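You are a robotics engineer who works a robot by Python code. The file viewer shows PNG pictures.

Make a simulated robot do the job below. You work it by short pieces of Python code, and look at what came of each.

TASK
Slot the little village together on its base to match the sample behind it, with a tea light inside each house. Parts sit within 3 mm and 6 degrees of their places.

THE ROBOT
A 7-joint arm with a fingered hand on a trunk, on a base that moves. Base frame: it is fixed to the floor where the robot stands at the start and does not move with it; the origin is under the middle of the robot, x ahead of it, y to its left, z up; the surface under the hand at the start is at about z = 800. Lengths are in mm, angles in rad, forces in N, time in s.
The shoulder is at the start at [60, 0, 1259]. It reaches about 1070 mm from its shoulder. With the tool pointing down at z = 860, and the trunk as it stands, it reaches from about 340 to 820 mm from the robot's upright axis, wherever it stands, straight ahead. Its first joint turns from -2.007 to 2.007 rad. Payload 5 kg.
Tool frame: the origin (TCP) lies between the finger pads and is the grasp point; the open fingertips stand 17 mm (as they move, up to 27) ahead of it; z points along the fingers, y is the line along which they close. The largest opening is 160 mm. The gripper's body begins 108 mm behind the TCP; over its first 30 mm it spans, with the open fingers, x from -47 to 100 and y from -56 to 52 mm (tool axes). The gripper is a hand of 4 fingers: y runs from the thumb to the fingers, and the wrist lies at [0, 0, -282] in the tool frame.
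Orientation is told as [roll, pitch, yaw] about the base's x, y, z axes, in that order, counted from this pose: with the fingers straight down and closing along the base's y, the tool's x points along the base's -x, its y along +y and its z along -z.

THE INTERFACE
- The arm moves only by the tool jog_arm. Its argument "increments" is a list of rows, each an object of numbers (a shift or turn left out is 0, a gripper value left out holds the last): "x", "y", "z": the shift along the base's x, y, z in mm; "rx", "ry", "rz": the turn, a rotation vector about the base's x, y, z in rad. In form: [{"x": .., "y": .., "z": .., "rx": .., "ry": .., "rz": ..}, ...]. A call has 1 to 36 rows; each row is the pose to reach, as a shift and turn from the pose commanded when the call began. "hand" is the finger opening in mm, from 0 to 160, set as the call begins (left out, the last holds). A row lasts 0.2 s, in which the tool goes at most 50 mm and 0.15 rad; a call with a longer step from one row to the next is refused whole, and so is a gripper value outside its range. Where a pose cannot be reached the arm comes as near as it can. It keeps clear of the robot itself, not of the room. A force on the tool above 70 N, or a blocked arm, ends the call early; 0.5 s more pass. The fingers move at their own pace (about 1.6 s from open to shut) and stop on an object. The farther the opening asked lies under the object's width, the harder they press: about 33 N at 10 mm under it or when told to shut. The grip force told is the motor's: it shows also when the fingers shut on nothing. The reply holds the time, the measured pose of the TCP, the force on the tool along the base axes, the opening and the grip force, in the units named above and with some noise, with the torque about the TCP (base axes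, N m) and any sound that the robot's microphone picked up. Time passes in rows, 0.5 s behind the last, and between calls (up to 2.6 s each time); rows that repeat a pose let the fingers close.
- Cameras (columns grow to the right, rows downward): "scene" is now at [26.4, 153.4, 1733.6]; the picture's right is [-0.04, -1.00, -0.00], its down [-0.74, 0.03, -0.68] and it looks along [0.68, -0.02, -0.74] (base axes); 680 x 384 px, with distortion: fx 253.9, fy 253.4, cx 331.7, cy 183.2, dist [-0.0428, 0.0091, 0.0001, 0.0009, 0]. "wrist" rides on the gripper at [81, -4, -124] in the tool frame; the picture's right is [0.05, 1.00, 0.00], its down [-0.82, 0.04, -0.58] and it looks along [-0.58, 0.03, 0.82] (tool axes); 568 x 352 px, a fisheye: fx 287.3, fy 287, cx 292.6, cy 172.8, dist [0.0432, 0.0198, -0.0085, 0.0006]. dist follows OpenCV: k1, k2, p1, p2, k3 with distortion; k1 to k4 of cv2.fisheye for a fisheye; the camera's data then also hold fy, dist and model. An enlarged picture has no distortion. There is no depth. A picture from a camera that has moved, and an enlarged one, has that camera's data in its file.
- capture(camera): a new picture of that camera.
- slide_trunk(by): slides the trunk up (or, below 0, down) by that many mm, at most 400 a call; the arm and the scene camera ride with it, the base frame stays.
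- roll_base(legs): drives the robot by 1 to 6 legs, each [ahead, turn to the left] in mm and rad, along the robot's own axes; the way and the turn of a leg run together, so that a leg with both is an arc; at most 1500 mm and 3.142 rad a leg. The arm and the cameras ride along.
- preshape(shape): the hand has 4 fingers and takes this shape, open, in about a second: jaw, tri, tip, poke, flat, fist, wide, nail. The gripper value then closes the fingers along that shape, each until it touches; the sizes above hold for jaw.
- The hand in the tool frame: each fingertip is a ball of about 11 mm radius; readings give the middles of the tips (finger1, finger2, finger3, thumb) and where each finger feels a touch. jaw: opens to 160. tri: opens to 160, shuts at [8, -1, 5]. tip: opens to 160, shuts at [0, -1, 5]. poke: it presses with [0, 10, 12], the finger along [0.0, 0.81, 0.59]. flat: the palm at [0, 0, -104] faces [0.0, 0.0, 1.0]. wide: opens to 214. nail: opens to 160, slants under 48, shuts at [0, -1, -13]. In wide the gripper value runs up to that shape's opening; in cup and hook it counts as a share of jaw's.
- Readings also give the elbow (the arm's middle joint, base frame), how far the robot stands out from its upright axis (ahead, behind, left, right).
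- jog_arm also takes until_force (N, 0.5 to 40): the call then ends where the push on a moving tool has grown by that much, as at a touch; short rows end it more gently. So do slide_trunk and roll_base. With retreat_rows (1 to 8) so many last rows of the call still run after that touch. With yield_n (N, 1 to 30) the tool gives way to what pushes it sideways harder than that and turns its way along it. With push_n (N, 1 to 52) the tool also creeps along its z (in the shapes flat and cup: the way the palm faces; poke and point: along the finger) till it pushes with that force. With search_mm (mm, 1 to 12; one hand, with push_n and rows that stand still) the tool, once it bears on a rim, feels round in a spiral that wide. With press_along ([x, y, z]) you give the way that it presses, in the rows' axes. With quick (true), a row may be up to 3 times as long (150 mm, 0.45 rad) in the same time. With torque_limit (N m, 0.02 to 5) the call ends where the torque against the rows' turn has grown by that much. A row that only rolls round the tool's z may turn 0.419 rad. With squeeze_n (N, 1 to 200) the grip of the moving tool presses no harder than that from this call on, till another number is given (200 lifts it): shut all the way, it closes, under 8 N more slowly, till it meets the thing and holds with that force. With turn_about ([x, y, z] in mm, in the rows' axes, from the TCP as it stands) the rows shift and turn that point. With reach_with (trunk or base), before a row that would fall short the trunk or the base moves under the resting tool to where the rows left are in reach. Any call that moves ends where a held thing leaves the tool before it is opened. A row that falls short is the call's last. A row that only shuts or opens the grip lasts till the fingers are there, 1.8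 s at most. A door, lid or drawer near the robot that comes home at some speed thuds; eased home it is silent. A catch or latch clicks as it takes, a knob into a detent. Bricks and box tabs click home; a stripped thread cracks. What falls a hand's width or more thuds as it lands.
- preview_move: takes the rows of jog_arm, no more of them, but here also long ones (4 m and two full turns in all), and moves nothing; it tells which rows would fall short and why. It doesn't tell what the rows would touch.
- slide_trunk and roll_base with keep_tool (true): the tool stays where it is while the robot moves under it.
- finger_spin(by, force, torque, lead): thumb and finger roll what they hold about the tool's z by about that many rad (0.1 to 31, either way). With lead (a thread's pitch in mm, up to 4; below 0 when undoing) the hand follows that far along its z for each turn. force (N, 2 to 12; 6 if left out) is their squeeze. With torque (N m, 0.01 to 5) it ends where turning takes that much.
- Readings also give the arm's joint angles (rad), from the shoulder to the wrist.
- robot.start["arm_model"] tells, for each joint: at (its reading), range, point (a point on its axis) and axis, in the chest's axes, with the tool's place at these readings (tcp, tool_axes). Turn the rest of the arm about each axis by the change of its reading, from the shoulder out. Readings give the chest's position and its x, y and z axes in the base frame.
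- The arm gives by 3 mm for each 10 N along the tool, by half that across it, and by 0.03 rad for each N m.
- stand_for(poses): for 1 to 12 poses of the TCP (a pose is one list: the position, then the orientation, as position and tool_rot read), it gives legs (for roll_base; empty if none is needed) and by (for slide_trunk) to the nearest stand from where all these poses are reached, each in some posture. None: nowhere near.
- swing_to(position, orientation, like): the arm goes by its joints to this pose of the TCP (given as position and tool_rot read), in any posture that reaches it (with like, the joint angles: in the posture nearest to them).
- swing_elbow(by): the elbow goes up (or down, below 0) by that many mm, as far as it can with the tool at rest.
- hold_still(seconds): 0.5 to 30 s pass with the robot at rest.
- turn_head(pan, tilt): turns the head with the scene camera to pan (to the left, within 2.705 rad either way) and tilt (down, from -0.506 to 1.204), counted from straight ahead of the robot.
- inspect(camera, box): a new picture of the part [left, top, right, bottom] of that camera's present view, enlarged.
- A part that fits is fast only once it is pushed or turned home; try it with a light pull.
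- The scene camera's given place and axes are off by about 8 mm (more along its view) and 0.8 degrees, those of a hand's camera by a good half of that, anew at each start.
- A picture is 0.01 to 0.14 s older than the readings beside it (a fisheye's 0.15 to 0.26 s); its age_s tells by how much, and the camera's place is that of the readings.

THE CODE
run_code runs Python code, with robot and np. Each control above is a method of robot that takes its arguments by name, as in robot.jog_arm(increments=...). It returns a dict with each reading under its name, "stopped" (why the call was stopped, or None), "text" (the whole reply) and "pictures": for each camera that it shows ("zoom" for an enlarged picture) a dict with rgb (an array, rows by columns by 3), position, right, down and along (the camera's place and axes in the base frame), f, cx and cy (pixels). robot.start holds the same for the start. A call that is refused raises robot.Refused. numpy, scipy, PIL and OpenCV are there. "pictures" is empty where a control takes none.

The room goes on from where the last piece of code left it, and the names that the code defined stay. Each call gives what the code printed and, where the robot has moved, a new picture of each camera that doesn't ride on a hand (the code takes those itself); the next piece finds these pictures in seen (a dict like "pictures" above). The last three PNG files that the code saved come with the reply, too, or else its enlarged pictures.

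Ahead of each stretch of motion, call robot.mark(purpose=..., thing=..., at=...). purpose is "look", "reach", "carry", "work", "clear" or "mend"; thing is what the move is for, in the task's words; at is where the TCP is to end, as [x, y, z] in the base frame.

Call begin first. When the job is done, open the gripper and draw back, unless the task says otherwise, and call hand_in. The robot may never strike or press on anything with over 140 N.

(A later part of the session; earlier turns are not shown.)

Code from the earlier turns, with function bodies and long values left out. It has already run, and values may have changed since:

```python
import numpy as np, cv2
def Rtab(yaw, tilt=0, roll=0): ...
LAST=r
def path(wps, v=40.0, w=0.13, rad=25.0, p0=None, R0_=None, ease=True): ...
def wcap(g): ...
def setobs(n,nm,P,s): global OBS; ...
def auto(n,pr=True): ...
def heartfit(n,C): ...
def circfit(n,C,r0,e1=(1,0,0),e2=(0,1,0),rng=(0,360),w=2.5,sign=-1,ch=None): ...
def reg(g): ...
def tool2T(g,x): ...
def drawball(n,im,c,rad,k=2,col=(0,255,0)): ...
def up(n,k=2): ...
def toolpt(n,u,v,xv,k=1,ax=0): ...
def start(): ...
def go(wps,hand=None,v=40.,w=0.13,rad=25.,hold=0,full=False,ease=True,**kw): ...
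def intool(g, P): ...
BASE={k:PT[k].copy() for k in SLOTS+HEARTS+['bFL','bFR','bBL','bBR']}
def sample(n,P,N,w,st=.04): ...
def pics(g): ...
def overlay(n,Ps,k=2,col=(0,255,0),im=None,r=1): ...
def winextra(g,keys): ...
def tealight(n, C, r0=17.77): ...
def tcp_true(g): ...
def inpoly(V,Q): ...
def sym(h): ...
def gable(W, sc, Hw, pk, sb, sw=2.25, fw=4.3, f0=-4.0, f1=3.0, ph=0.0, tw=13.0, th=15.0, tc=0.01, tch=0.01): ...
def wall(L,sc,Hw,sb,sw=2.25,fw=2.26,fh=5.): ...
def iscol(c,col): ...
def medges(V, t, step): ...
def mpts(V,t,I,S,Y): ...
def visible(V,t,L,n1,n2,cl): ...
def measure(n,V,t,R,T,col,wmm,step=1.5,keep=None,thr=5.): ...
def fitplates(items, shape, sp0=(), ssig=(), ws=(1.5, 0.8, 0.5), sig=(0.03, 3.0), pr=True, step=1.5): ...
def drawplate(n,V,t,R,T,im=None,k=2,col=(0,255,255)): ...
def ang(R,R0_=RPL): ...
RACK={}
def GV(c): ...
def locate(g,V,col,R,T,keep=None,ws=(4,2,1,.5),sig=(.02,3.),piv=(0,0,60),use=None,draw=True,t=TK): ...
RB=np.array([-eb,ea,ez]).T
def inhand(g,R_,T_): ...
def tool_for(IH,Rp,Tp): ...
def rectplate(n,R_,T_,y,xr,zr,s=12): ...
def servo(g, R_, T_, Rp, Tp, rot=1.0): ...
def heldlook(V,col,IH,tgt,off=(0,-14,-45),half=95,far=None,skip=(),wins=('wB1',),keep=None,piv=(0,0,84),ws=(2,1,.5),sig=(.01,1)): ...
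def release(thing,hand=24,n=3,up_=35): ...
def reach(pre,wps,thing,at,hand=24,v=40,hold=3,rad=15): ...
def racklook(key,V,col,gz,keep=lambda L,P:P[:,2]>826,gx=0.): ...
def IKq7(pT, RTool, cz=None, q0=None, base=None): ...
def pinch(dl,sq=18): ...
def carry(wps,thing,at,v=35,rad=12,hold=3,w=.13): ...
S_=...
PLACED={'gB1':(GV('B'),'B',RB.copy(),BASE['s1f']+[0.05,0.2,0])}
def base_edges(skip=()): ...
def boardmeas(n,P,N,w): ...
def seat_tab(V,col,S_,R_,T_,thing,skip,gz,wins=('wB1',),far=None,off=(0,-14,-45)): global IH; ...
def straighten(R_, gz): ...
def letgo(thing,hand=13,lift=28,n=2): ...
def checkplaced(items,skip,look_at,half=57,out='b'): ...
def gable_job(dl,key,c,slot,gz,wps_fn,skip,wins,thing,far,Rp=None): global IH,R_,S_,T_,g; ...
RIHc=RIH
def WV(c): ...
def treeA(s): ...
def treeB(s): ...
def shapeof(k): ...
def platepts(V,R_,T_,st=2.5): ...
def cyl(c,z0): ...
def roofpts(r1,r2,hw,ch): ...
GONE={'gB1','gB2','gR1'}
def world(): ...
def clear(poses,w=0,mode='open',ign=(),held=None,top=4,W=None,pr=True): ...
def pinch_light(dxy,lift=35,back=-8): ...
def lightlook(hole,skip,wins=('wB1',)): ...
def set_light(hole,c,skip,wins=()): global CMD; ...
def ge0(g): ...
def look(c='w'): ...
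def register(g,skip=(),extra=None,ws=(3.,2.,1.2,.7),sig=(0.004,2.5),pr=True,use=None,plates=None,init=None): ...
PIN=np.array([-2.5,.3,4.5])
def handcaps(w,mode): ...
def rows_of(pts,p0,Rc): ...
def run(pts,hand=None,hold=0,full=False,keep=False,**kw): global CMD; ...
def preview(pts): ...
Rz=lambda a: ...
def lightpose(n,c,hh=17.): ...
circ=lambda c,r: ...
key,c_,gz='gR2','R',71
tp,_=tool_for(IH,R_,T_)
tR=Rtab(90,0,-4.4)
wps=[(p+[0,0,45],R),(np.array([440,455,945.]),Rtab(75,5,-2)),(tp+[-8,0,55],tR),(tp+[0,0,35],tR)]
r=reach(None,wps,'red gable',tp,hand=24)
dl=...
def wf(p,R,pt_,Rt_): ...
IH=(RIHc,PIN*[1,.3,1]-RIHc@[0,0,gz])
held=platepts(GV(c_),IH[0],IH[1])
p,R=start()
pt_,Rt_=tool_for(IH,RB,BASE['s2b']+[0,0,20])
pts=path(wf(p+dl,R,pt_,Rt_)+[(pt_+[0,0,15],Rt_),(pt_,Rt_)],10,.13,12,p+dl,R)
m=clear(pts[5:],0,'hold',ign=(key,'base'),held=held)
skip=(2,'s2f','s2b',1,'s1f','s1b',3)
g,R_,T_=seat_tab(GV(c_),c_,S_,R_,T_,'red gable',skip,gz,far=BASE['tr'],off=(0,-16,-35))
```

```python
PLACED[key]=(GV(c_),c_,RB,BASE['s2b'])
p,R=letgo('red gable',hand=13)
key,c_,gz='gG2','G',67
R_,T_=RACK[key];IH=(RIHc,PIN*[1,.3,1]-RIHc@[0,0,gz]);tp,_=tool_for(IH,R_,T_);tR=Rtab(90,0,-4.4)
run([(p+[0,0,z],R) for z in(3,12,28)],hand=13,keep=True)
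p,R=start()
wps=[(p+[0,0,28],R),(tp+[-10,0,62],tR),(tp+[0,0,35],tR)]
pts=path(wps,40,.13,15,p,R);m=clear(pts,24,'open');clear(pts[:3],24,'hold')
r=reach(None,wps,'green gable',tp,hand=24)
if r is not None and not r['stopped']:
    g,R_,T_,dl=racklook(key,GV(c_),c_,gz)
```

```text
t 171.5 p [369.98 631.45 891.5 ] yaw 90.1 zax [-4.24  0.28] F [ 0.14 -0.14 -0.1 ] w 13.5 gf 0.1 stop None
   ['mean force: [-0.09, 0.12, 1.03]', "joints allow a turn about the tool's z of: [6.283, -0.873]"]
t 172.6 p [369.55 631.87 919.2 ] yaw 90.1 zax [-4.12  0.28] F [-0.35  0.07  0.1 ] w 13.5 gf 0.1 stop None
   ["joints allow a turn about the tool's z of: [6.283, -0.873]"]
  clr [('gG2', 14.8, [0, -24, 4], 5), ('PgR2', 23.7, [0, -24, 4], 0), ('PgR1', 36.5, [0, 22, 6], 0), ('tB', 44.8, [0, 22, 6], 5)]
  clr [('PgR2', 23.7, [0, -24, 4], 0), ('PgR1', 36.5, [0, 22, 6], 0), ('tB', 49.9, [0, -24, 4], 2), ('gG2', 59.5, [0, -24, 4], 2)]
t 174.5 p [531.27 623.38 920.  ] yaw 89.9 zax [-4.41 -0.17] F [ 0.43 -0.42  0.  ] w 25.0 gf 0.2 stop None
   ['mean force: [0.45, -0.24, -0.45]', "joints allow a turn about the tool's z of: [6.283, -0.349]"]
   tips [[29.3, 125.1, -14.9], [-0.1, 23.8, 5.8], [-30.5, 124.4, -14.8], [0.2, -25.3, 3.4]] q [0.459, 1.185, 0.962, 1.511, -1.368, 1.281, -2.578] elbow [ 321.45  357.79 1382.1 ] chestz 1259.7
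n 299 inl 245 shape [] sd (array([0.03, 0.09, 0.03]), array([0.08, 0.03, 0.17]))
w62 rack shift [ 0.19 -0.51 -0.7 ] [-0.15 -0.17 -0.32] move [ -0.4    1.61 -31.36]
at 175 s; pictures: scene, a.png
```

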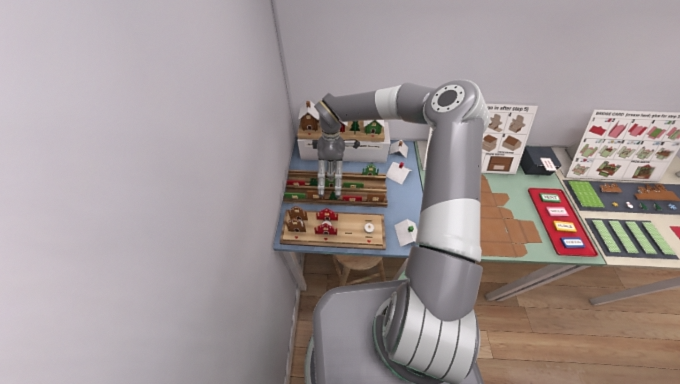

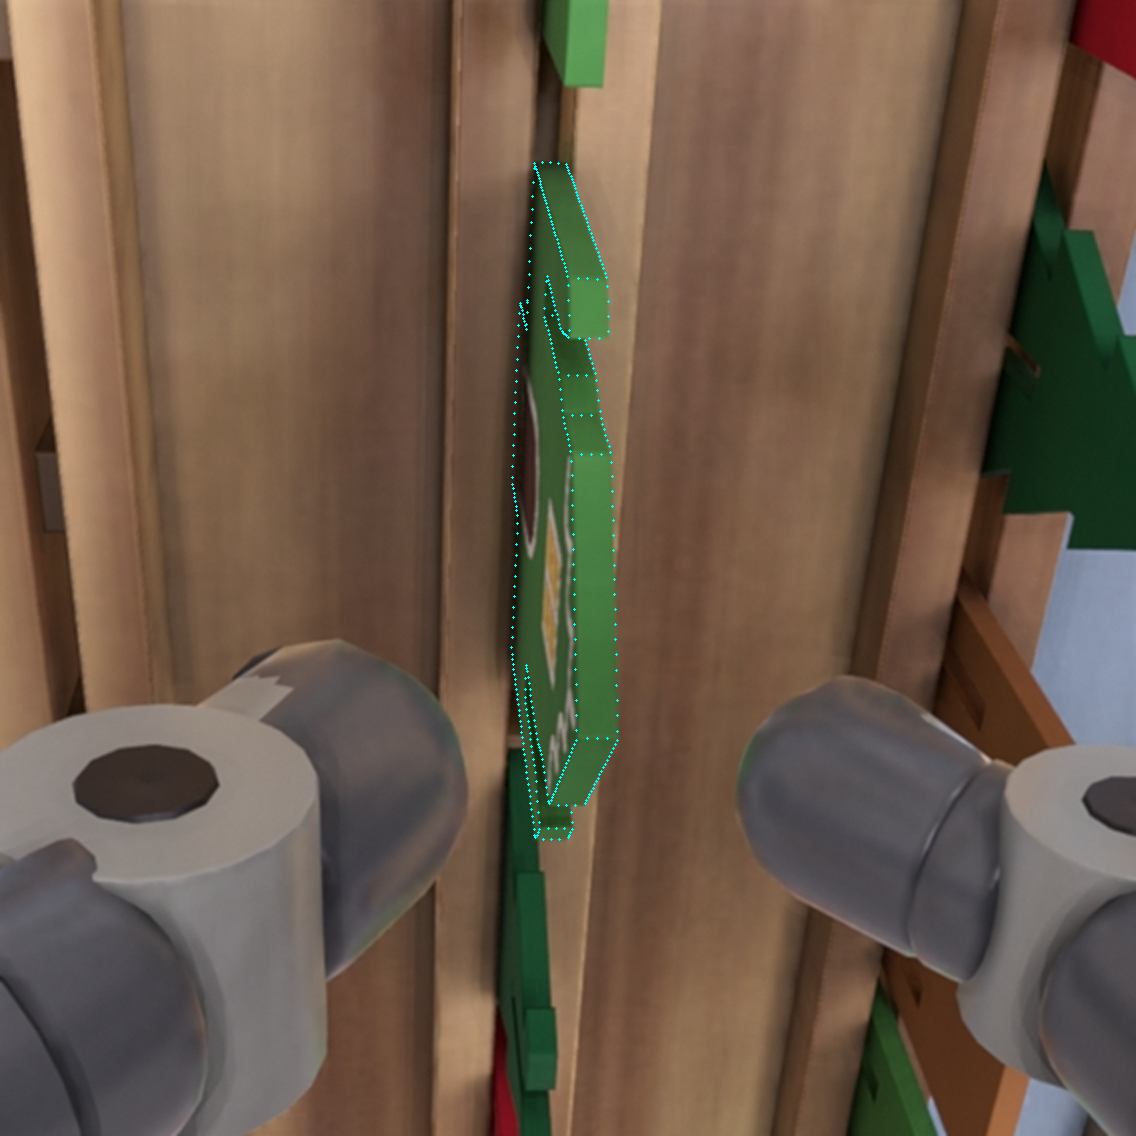

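```python
checkplaced([('gR2',GV('R'),'R',RB,BASE['s2b'])],(2,'s2f','s2b',1,'s1f','s1b',3),BASE['s2b']+[-25,0,45],40)
def wf(p,R,pt_,Rt_): return [(p+[0,0,30],R),(p+[-2,-8,72],R),(np.array([480,540,p[2]+80]),Rt_),(pt_+[18,10,56],Rt_),(pt_+[0,0,42],Rt_)]
IH=(RIHc,PIN*[1,.3,1]-RIHc@[0,0,gz]);held=platepts(GV(c_),IH[0],IH[1])
p,R=start();pt_,Rt_=tool_for(IH,RB,BASE['s3f']+[0,0,20]);pts=path(wf(p+dl,R,pt_,Rt_)+[(pt_+[0,0,15],Rt_),(pt_,Rt_)],10,.13,12,p+dl,R)
m=clear(pts[6:],0,'hold',ign=(key,'base'),held=held)
skip=(2,'s2f','s2b',1,'s1f','s1b',3)
if m>8:
    ok=gable_job(dl,key,c_,'s3f',gz,wf,skip,(),'green gable',BASE['bFR']+[30,0,0]);GONE.add(key);print(ok)
```

```text
n 305 inl 294 shape [] sd (array([0.04, 0.06, 0.06]), array([0.04, 0.1 , 0.19]))
gR2 [ 0.16 -0.39  0.03] [ 0.01 -0.06 -0.06]
  clr [('TL1', 12.9, 'held', 35), ('frame', 13.5, 'held', 36), ('wG2', 23.8, 'held', 0), ('table', 26.7, 'held', 36)]
t 176.6 p [531.74 626.56 891.1 ] yaw 89.9 zax [-4.41 -0.17] F [-0.78  0.21 -1.  ] w 25.0 gf 0.1 stop None
   ["joints allow a turn about the tool's z of: [6.283, -0.349]"]
t 178.3 p [531.53 626.49 891.4 ] yaw 89.9 zax [-4.41 -0.17] F [ 0.15 -0.42 -0.7 ] w 0.7 gf 18.4 stop None
   ['mean force: [-0.11, -0.13, 0.04]', 'touch: [-, [0.3, 1.1, 5.1], -, [-0.7, -3.2, 4.1]]', "joints allow a turn about the tool's z of: [6.283, -0.349]"]
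['touch: [-, [0.3, 1.1, 5.1], -, [-0.7, -3.2, 4.1]]']
t 181.7 p [304.48 471.77 916.3 ] yaw 90.1 zax [-4.18  0.57] F [-0.15  0.71  0.3 ] w 0.7 gf 18.1 stop None
   ['mean force: [0.51, -0.04, -0.55]', 'touch: [-, [0.5, 1.7, 4.9], -, [-0.3, -2.9, 3.7]]', "joints allow a turn about the tool's z of: [6.283, -0.698]"]
   tips [[30.3, 94.7, 4.5], [0.1, 8.7, 6.1], [-29.9, 94.6, 2.8], [0.0, -13.3, 3.5]] q [1.004, 0.925, 1.016, 2.36, -1.525, 0.909, -2.206] elbow [ 202.51  219.78 1475.  ] chestz 1261.7
w64 n 269 inl 268 pl 0 hearts 1 rot [0.02 0.1  0.1 ] tr [ 3.73 -0.28  0.95] sd [0.17 0.13 0.07] [0.6  0.67 0.19]
n 399 inl 341 shape [] sd (array([0.01, 0.04, 0.02]), array([0.06, 0.02, 0.11]))
hover [ 0.43 -0.71  9.68] [0.71 0.36 0.11] [-2.23 -6.13 71.45]
True
at 182 s; pictures: scene, b.png, a.png
```

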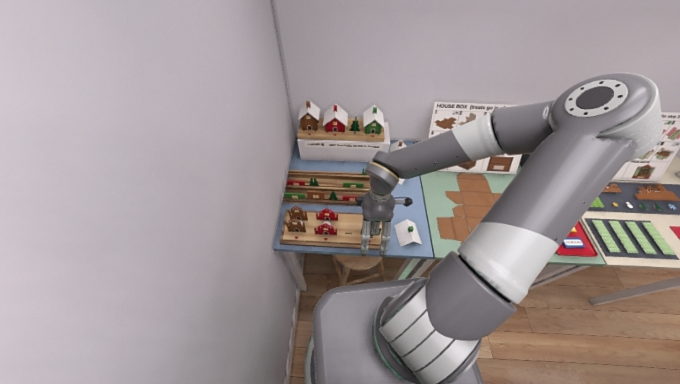

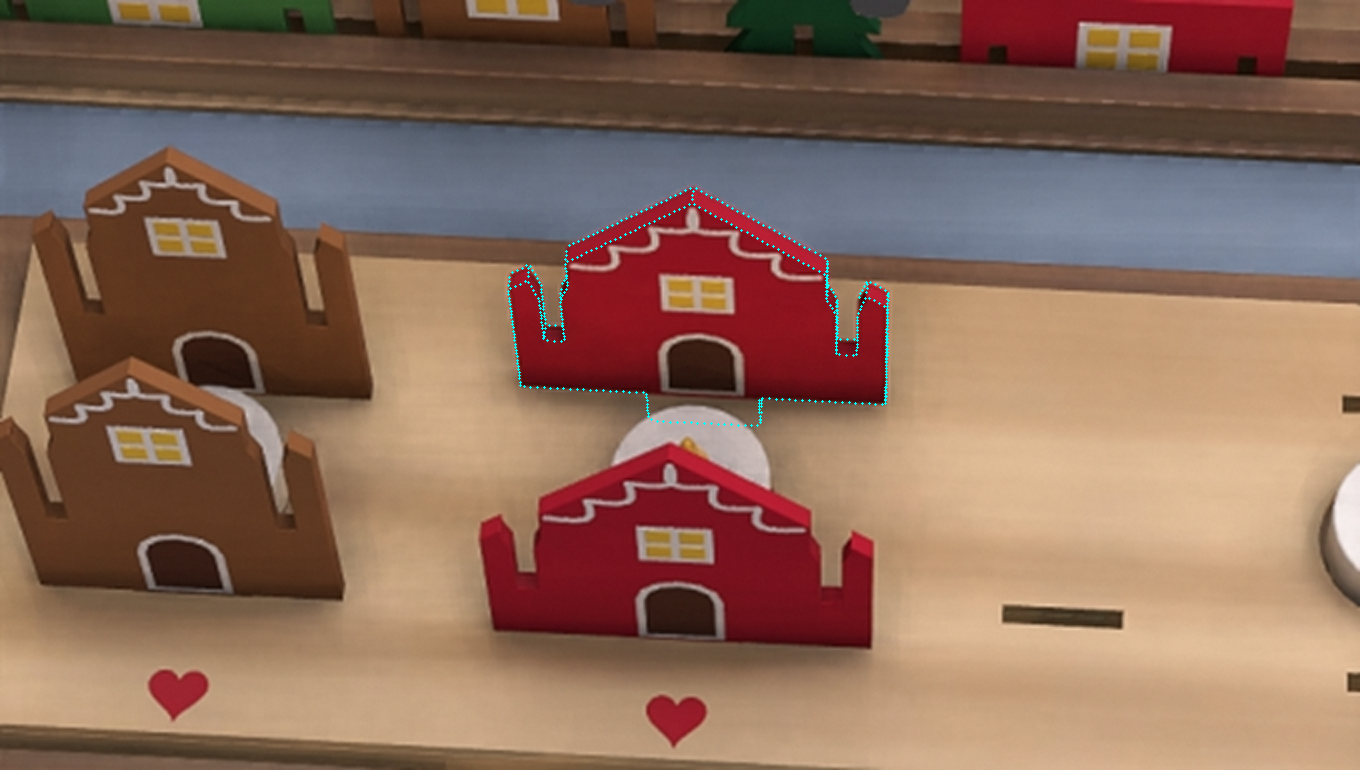

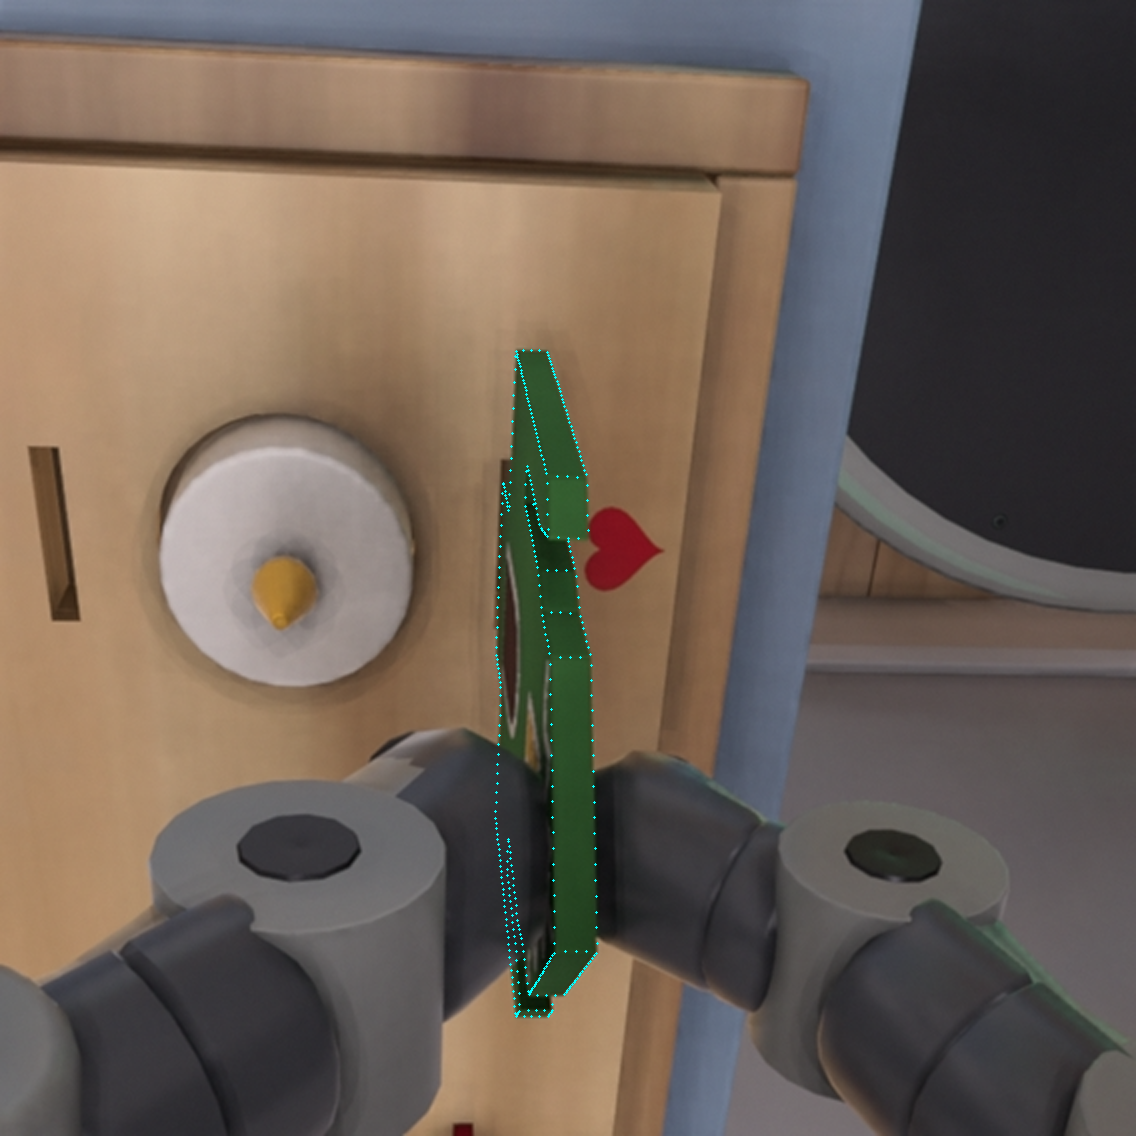

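```python
skip=(2,'s2f','s2b',1,'s1f','s1b',3,'s3f')
g,R_,T_=seat_tab(GV(c_),c_,S_,R_,T_,'green gable',skip,gz,wins=(),far=BASE['bFR']+[30,0,0],off=(0,-16,-35))
```

```text
t 183.0 p [305.61 471.64 906.8 ] yaw 90.1 zax [-4.18  0.57] F [ 1.14 -1.26  0.8 ] w 0.7 gf 18.3 stop None
   ['mean force: [-0.02, -0.09, -0.08]', 'touch: [-, [-0.6, 1.7, 4.6], -, [-0.3, -2.5, 3.8]]', "joints allow a turn about the tool's z of: [5.236, -0.698]"]
w65 n 221 inl 220 pl 0 hearts 3 rot [0.06 0.13 0.02] tr [ 2.62 -2.21  0.47] sd [0.17 0.14 0.07] [0.63 0.65 0.17]
n 364 inl 317 shape [] sd (array([0.02, 0.05, 0.03]), array([0.06, 0.02, 0.11]))
tab [ 0.29  0.39 -0.13] [0.64 0.3  0.09]
t 186.1 p [304.05 471.91 892.5 ] yaw 90.1 zax [-4.18  0.57] F [-0.07  0.21  2.  ] w 1.2 gf 18.4 stop stopped in row 12: the force on the tool changed by as much as was asked; the commanded pose now lies on the row's line, as far along as the tool got
   ['touch: [-, [-0.3, 0.2, 4.8], -, [-0.3, -3.3, 3.7]]', "joints allow a turn about the tool's z of: [5.236, -0.698]", "stopped in row 12: the force on the tool changed by as much as was asked; the commanded pose now lies on the row's line, as far along as the tool got"]
w66 n 175 inl 175 pl 0 hearts 3 rot [0.02 0.14 0.02] tr [ 2.27 -1.78  0.94] sd [0.18 0.15 0.07] [0.61 0.68 0.16]
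n 324 inl 287 shape [] sd (array([0.03, 0.08, 0.04]), array([0.07, 0.02, 0.12]))
seat [ 0.21 -0.47 -0.05] [ 0.08  0.46 -0.03] [ 0.76  0.3  -0.32]
at 186 s; pictures: scene, a.png
```

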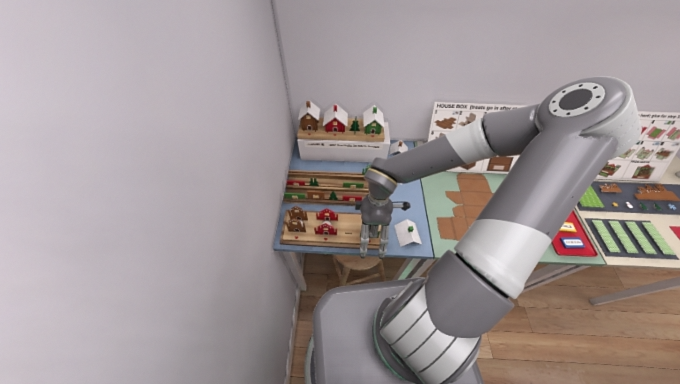

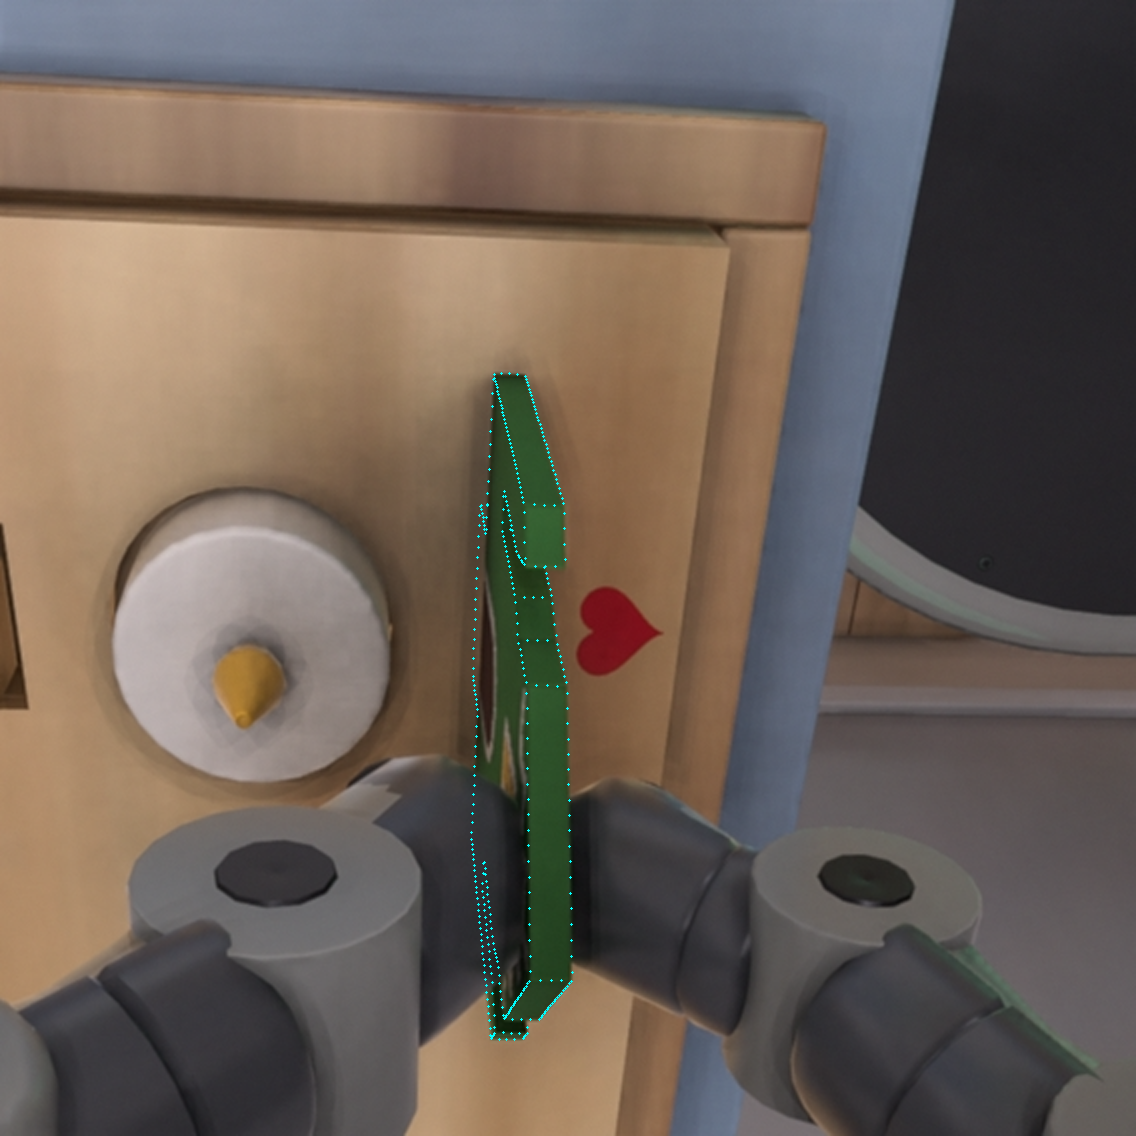

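```python
PLACED[key]=(GV(c_),c_,RB,BASE['s3f'])
RIH0=RIHc.copy()
def RIHt(t): return Rtab(90,t,-4.4).T@Rtab(90,0,-4.4)@RIH0
for t in(0,-8,-12,-16):
    M=RIHt(t);IH_=(M,PIN*[1,.3,1]-M@[0,0,67]);tp,tR=tool_for(IH_,*RACK['gG1']);print(t,tp,IKq7(tp,tR),IKq7(tp+[0,0,40],tR),IKq7(tp+[-20,0,85],tR));clear([(tp+[0,0,z],tR) for z in(35,20,10,0)],24,'open',ign=('gG1',));clear([(tp+[0,0,z],tR) for z in(35,20,10,0)],0,'hold',ign=('gG1',))
    tp,tR=tool_for(IH_,RB,BASE['s3b']);clear([(tp+[0,0,z],tR) for z in(35,20,10,0)],0,'hold');clear([(tp+[0,0,z],tR) for z in(35,20,10,0)],13,.5)
print(LAST['joint angles'])
```

```text
0 [596.27 459.02 888.53] [np.float64(-3.38), np.float64(-3.12), np.float64(-2.94), np.float64(-2.92), np.float64(-3.09)] [np.float64(-3.4), np.float64(-3.15), np.float64(-2.98), np.float64(-2.94), np.float64(-3.09)] [np.float64(-3.4), np.float64(-3.17), np.float64(-2.99), np.float64(-2.91), np.float64(-3.05)]
  clr [('box', 20.6, [0, -58, -53], 3), ('wB2', 26.4, [30, 126, -12], 3), ('sbase', 30.0, [0, -58, -53], 2), ('shouses', 44.0, [0, -58, -53], 0)]
  clr [('wB2', 26.1, [30, 94, 6], 3), ('box', 28.6, [0, -50, -50], 3), ('wG2', 33.8, [-30, 94, 6], 3), ('sbase', 38.7, [0, -50, -50], 2)]
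  clr [('PgG2', 15.3, [-30, 94, 6], 3), ('TL1', 30.3, [0, 10, 6], 3), ('base', 53.6, [0, -10, 4], 3), ('wB2', 56.5, [0, -36, -33], 3)]
  clr [('PgG2', 22.6, [0, 35, -20], 3), ('TL1', 27.6, [0, 17, 6], 3), ('base', 53.1, [0, -18, 4], 3), ('wB2', 53.3, [0, -38, -29], 3)]
-8 [596.27 459.67 888.84] [np.float64(-3.2), np.float64(-2.97), np.float64(-2.85), np.float64(-2.88), np.float64(-3.11)] [np.float64(-3.23), np.float64(-3.02), np.float64(-2.89), np.float64(-2.9), np.float64(-3.11)] [np.float64(-3.24), np.float64(-3.03), np.float64(-2.89), np.float64(-2.87), np.float64(-3.08)]
  clr [('box', 20.6, [0, -58, -53], 3), ('wB2', 25.6, [-30, 126, -12], 3), ('sbase', 30.0, [0, -58, -53], 2), ('shouses', 44.0, [0, -58, -53], 0)]
  clr [('wB2', 26.5, [-30, 94, 6], 3), ('box', 28.6, [0, -50, -50], 3), ('wG2', 30.7, [-30, 94, 6], 3), ('sbase', 38.7, [0, -50, -50], 2)]
  clr [('PgG2', 14.4, [-30, 94, 6], 3), ('TL1', 30.6, [0, 10, 6], 3), ('base', 54.0, [0, -10, 4], 3), ('wB2', 56.6, [0, -36, -33], 3)]
  clr [('PgG2', 22.5, [0, 35, -20], 3), ('TL1', 27.9, [0, 17, 6], 3), ('wB2', 53.4, [0, -38, -29], 3), ('base', 53.4, [0, -18, 4], 3)]
-12 [596.27 460.01 888.96] [np.float64(-3.12), np.float64(-2.92), np.float64(-2.82), np.float64(-2.87), np.float64(-3.13)] [np.float64(-3.15), np.float64(-2.96), np.float64(-2.86), np.float64(-2.89), np.float64(-3.14)] [np.float64(-3.16), np.float64(-2.97), np.float64(-2.86), np.float64(-2.87), np.float64(-3.11)]
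  clr [('box', 20.5, [0, -58, -53], 3), ('wB2', 24.2, [-30, 126, -12], 3), ('sbase', 30.0, [0, -58, -53], 2), ('shouses', 44.0, [0, -58, -53], 0)]
  clr [('wB2', 25.8, [-30, 94, 6], 3), ('box', 28.5, [0, -50, -50], 3), ('wG2', 29.2, [-30, 94, 6], 3), ('wR2', 37.7, [-30, 94, 6], 3)]
  clr [('PgG2', 13.9, [-30, 93, 2], 3), ('TL1', 30.8, [0, 10, 6], 3), ('base', 54.2, [0, -10, 4], 3), ('wB2', 56.4, [0, -36, -33], 3)]
  clr [('PgG2', 22.6, [0, 35, -20], 3), ('TL1', 28.1, [0, 17, 6], 3), ('wB2', 53.2, [0, -38, -29], 3), ('base', 53.6, [0, -18, 4], 3)]
-16 [596.27 460.35 889.06] [np.float64(-3.05), np.float64(-2.87), np.float64(-2.8), np.float64(-2.87), np.float64(-3.16)] [np.float64(-3.09), np.float64(-2.91), np.float64(-2.83), np.float64(-2.89), np.float64(-3.17)] [np.float64(-3.1), np.float64(-2.92), np.float64(-2.83), np.float64(-2.87), np.float64(-3.15)]
  clr [('box', 20.3, [0, -58, -53], 3), ('wB2', 22.9, [-30, 126, -12], 3), ('sbase', 30.0, [0, -58, -53], 2), ('wR2', 42.0, [-30, 126, -12], 3)]
  clr [('wB2', 25.3, [-30, 94, 6], 3), ('wG2', 27.8, [-30, 94, 6], 3), ('box', 28.4, [0, -50, -50], 3), ('wR2', 36.4, [-30, 94, 6], 3)]
  clr [('PgG2', 13.5, [-30, 93, 2], 3), ('TL1', 30.9, [0, 10, 6], 3), ('base', 53.1, [-30, 94, 6], 3), ('wB2', 56.1, [0, -36, -33], 3)]
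  clr [('PgG2', 22.7, [0, 35, -20], 3), ('TL1', 28.2, [0, 17, 6], 3), ('wB2', 53.0, [0, -38, -29], 3), ('base', 53.8, [0, -18, 4], 3)]
[0.955, 0.967, 0.949, 2.346, -1.588, 0.878, -2.147]
at 186 s; pictures: none, as the robot has not moved
```

```python
p,R=letgo('green gable',hand=16)
run([(p+[0,0,z],R) for z in(3,12,28)],hand=16,keep=True)
key,c_,gz='gG1','G',67
RIHc=RIHt(-12)
R_,T_=RACK[key];IH=(RIHc,PIN*[1,.3,1]-RIHc@[0,0,gz]);tp,_=tool_for(IH,R_,T_);tR=Rtab(90,-12,-4.4)
p,R=start()
wps=[(p+[6,0,26],R),(tp+[-25,0,60],tR),(tp+[0,0,35],tR)]
pts=path(wps,40,.13,15,p,R);m=clear(pts,24,'open');clear(pts[:3],24,'hold')
r=reach(None,wps,'green gable',tp,hand=24)
if r is not None and not r['stopped']:
    g,R_,T_,dl=racklook(key,GV(c_),c_,gz)
    checkplaced([('gG2',GV('G'),'G',RB,BASE['s3f'])],skip,BASE['s3f']+[25,0,35],40)
```

```text
t 187.8 p [304.55 471.42 892.1 ] yaw 90.1 zax [-4.18  0.57] F [-0.01  0.85 -0.2 ] w 17.0 gf 0.0 stop None
   ['mean force: [0.3, 0.0, 0.61]', "joints allow a turn about the tool's z of: [5.236, -0.698]"]
t 188.9 p [305.33 471.21 920.8 ] yaw 90.1 zax [-4.18  0.57] F [0.56 0.57 0.3 ] w 16.7 gf 0.0 stop None
   ["joints allow a turn about the tool's z of: [6.283, -0.698]"]
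  clr [('gG1', 15.1, [0, -24, 4], 8), ('PgG2', 25.1, [0, 22, 6], 0), ('sbase', 35.1, [0, -58, -53], 8), ('box', 40.0, [0, -55, -48], 8)]
  clr [('PgG2', 25.1, [0, 22, 6], 0), ('TL1', 70.6, [0, -24, 4], 0), ('wB2', 74.8, [0, -24, 4], 2), ('base', 102.5, [0, -24, 4], 0)]
t 191.4 p [596.78 457.92 924.  ] yaw 89.0 zax [ -4.53 -11.85] F [ 0.22 -1.34  1.  ] w 24.7 gf 0.1 stop None
   ['mean force: [0.32, -0.56, -0.15]', "joints allow a turn about the tool's z of: [5.934, 0.0]"]
   tips [[30.7, 125.5, -15.3], [-0.2, 22.0, 6.0], [-30.2, 123.7, -14.9], [-0.1, -25.1, 4.0]] q [0.492, 1.171, 0.789, 1.312, -1.421, 1.428, -2.871] elbow [ 317.9   342.91 1387.1 ] chestz 1260.6
n 304 inl 248 shape [] sd (array([0.04, 0.08, 0.03]), array([0.06, 0.03, 0.17]))
w67 rack shift [-0.07  0.12 -0.19] [-0.22 -0.26 -0.17] move [ -3.01   3.11 -35.6 ]
n 292 inl 285 shape [] sd (array([0.05, 0.06, 0.07]), array([0.05, 0.1 , 0.21]))
gG2 [ 0.16 -0.44  0.02] [-0.03 -0.11  0.08]
at 191 s; pictures: scene, a.png, b.png
```

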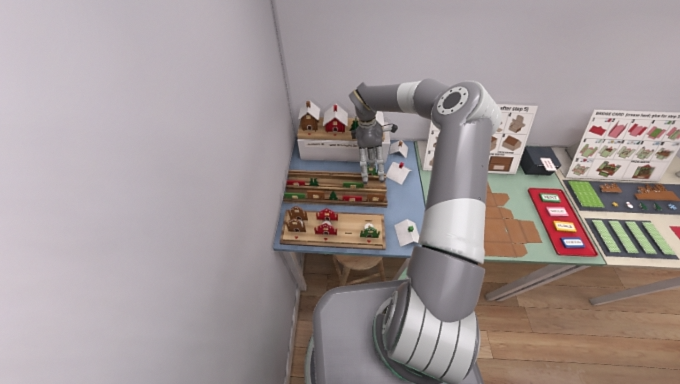

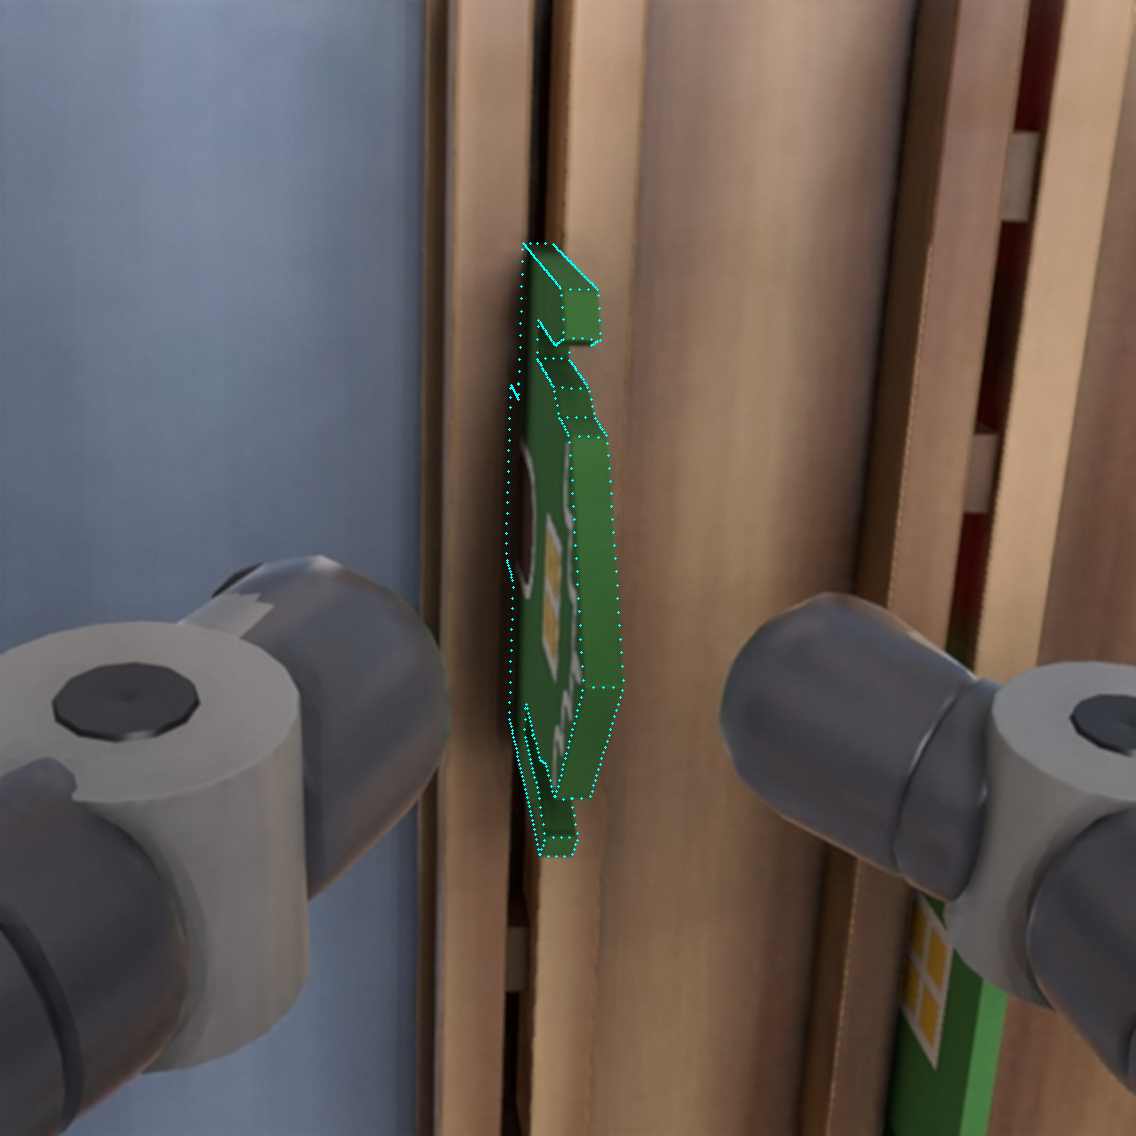

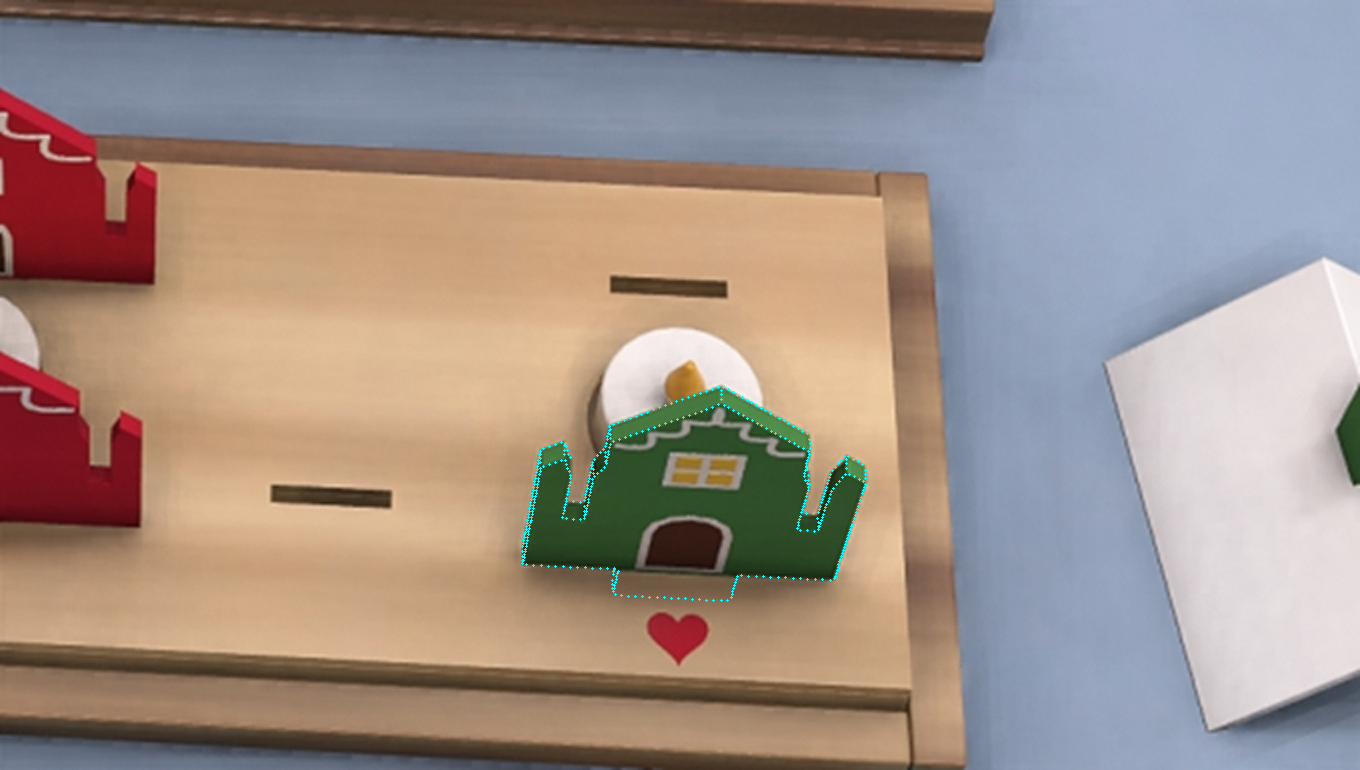

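```python
def wf(p,R,pt_,Rt_): return [(p+[0,0,30],R),(p+[-25,4,84],R),(np.array([440,470,p[2]+88]),Rt_),(pt_+[8,0,58],Rt_),(pt_+[0,0,42],Rt_)]
IH=(RIHc,PIN*[1,.3,1]-RIHc@[0,0,gz]);held=platepts(GV(c_),IH[0],IH[1])
p,R=start();pt_,Rt_=tool_for(IH,RB,BASE['s3b']+[0,0,20]);pts=path(wf(p+dl,R,pt_,Rt_)+[(pt_+[0,0,15],Rt_),(pt_,Rt_)],10,.13,12,p+dl,R)
m=clear(pts[6:],0,'hold',ign=(key,'base'),held=held)
skip=(2,'s2f','s2b',1,'s1f','s1b',3,'s3f')
if m>8:
    ok=gable_job(dl,key,c_,'s3b',gz,wf,skip,(),'green gable',BASE['bBR']+[-30,0,0]);GONE.add(key);print(ok)
```

```text
clr [('frame', 13.5, 'held', 29), ('TL1', 15.2, 'held', 28), ('wB2', 17.2, 'held', 13), ('PgG2', 21.2, [-30, 94, 6], 29)]
t 193.7 p [595.62 462.01 888.5 ] yaw 89.0 zax [ -4.42 -11.85] F [ 0.56  0.29 -0.4 ] w 24.7 gf 0.1 stop None
   ["joints allow a turn about the tool's z of: [5.934, -0.175]"]
t 195.3 p [595.55 461.93 888.1 ] yaw 89.0 zax [ -4.53 -11.85] F [-0.64  0.21  0.  ] w 0.1 gf 18.2 stop None
   ['mean force: [0.06, 0.1, -0.06]', 'touch: [-, [0.0, 1.0, 5.4], -, [-0.2, -3.2, 3.2]]', "joints allow a turn about the tool's z of: [5.934, -0.175]"]
['touch: [-, [0.0, 1.0, 5.4], -, [-0.2, -3.2, 3.2]]']
t 198.3 p [377.1 471.2 912.7] yaw 88.8 zax [ -4.46 -11.5 ] F [ 0.15 -0.56 -0.2 ] w 0.1 gf 18.0 stop None
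   ['mean force: [0.31, -0.2, -0.35]', 'touch: [-, [-0.5, 0.6, 5.8], -, [0.6, -2.3, 5.5]]', "joints allow a turn about the tool's z of: [5.236, -0.698]"]
   tips [[30.4, 96.2, 4.9], [-0.5, 8.1, 5.3], [-29.7, 95.2, 4.1], [0.0, -13.1, 4.3]] q [0.721, 0.944, 0.894, 2.117, -1.527, 1.122, -2.258] elbow [ 255.45  288.34 1468.  ] chestz 1260.7
w69 n 191 inl 188 pl 50 hearts 0 rot [-0.02 -0.12  0.01] tr [ 2.51 -2.21  0.69] sd [0.17 0.18 0.08] [0.82 0.78 0.39]
n 512 inl 433 shape [] sd (array([0.01, 0.03, 0.02]), array([0.03, 0.02, 0.1 ]))
hover [ 4.87 -1.89  8.42] [ 0.31 -0.57  0.16] [-15.71  -6.3   67.37]
True
at 198 s; pictures: scene, a.png
```

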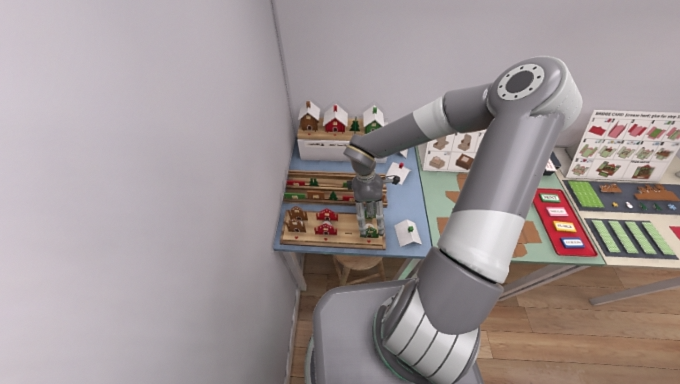

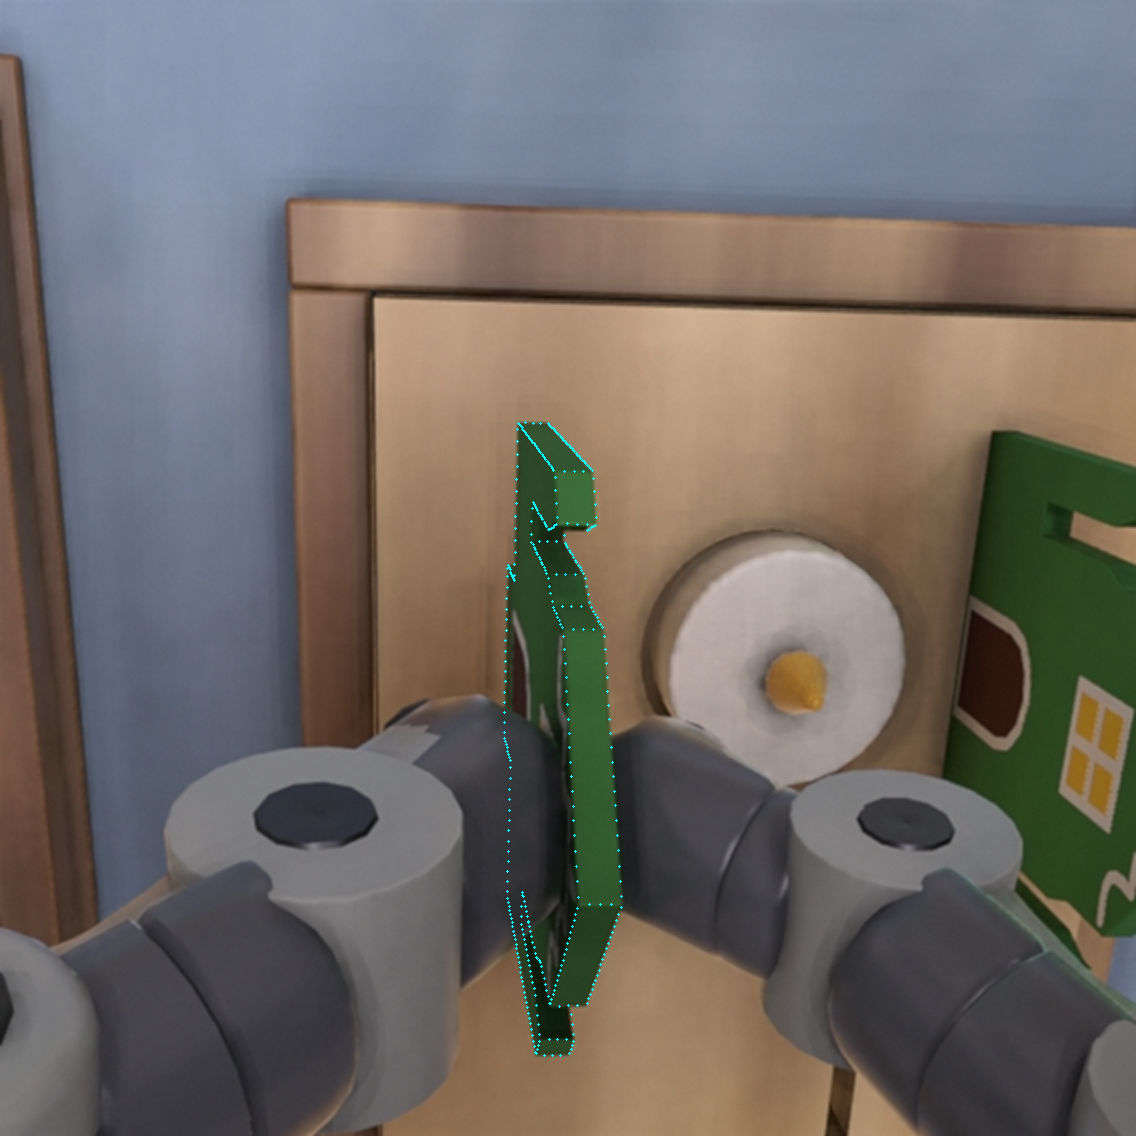

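```python
skip=(2,'s2f','s2b',1,'s1f','s1b',3,'s3f','s3b')
g,R_,T_=seat_tab(GV(c_),c_,S_,R_,T_,'green gable',skip,gz,wins=(),far=BASE['bBR']+[-30,0,0],off=(0,-16,-35))
```

```text
t 199.8 p [370.07 475.03 903.5 ] yaw 88.9 zax [ -4.35 -11.5 ] F [ 0.21 -0.21  0.2 ] w 0.1 gf 18.1 stop None
   ['mean force: [-0.03, -0.05, 0.06]', 'touch: [-, [0.3, 0.6, 5.7], -, [-0.1, -2.7, 5.4]]', "joints allow a turn about the tool's z of: [5.236, -0.698]"]
w70 n 182 inl 182 pl 47 hearts 0 rot [ 0.01 -0.07  0.08] tr [ 2.14 -1.09  0.92] sd [0.16 0.19 0.09] [0.83 0.71 0.34]
n 483 inl 423 shape [] sd (array([0.02, 0.03, 0.02]), array([0.03, 0.02, 0.1 ]))
tab [-2.1   2.08  0.33] [ 0.33 -0.57  0.22]
t 200.9 p [371.59 470.87 905.5 ] yaw 88.9 zax [ -4.35 -11.5 ] F [ 0.07  0.21 -0.8 ] w 0.1 gf 18.7 stop None
   ['mean force: [-0.2, -0.13, -0.04]', 'touch: [-, [0.1, 1.9, 6.1], -, [0.0, -2.9, 5.2]]', "joints allow a turn about the tool's z of: [5.236, -0.698]"]
w71 n 183 inl 181 pl 49 hearts 0 rot [-0.01 -0.04  0.06] tr [ 1.18 -1.26 -0.65] sd [0.16 0.19 0.09] [0.83 0.7  0.33]
n 505 inl 429 shape [] sd (array([0.01, 0.03, 0.02]), array([0.03, 0.02, 0.1 ]))
tab [-0.39 -0.64  1.8 ] [ 0.18 -0.54  0.25]
t 203.5 p [372.35 472.79 890.1 ] yaw 88.9 zax [ -4.35 -11.5 ] F [-0.57  0.28  5.3 ] w 0.1 gf 18.2 stop None
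   ['touch: [-, [0.2, 1.2, 6.0], -, [0.0, -3.0, 3.8]]', "joints allow a turn about the tool's z of: [5.236, -0.698]"]
w72 n 166 inl 161 pl 33 hearts 0 rot [-0.09 -0.01  0.05] tr [ 1.8  -1.87 -0.42] sd [0.19 0.19 0.09] [0.76 0.77 0.34]
n 424 inl 380 shape [] sd (array([0.03, 0.05, 0.02]), array([0.03, 0.02, 0.11]))
seat [-0.09 -0.33 -0.46] [-0.2  -0.16  0.16] [ 0.43  0.38 -0.12]
at 204 s; pictures: scene, a.png
```

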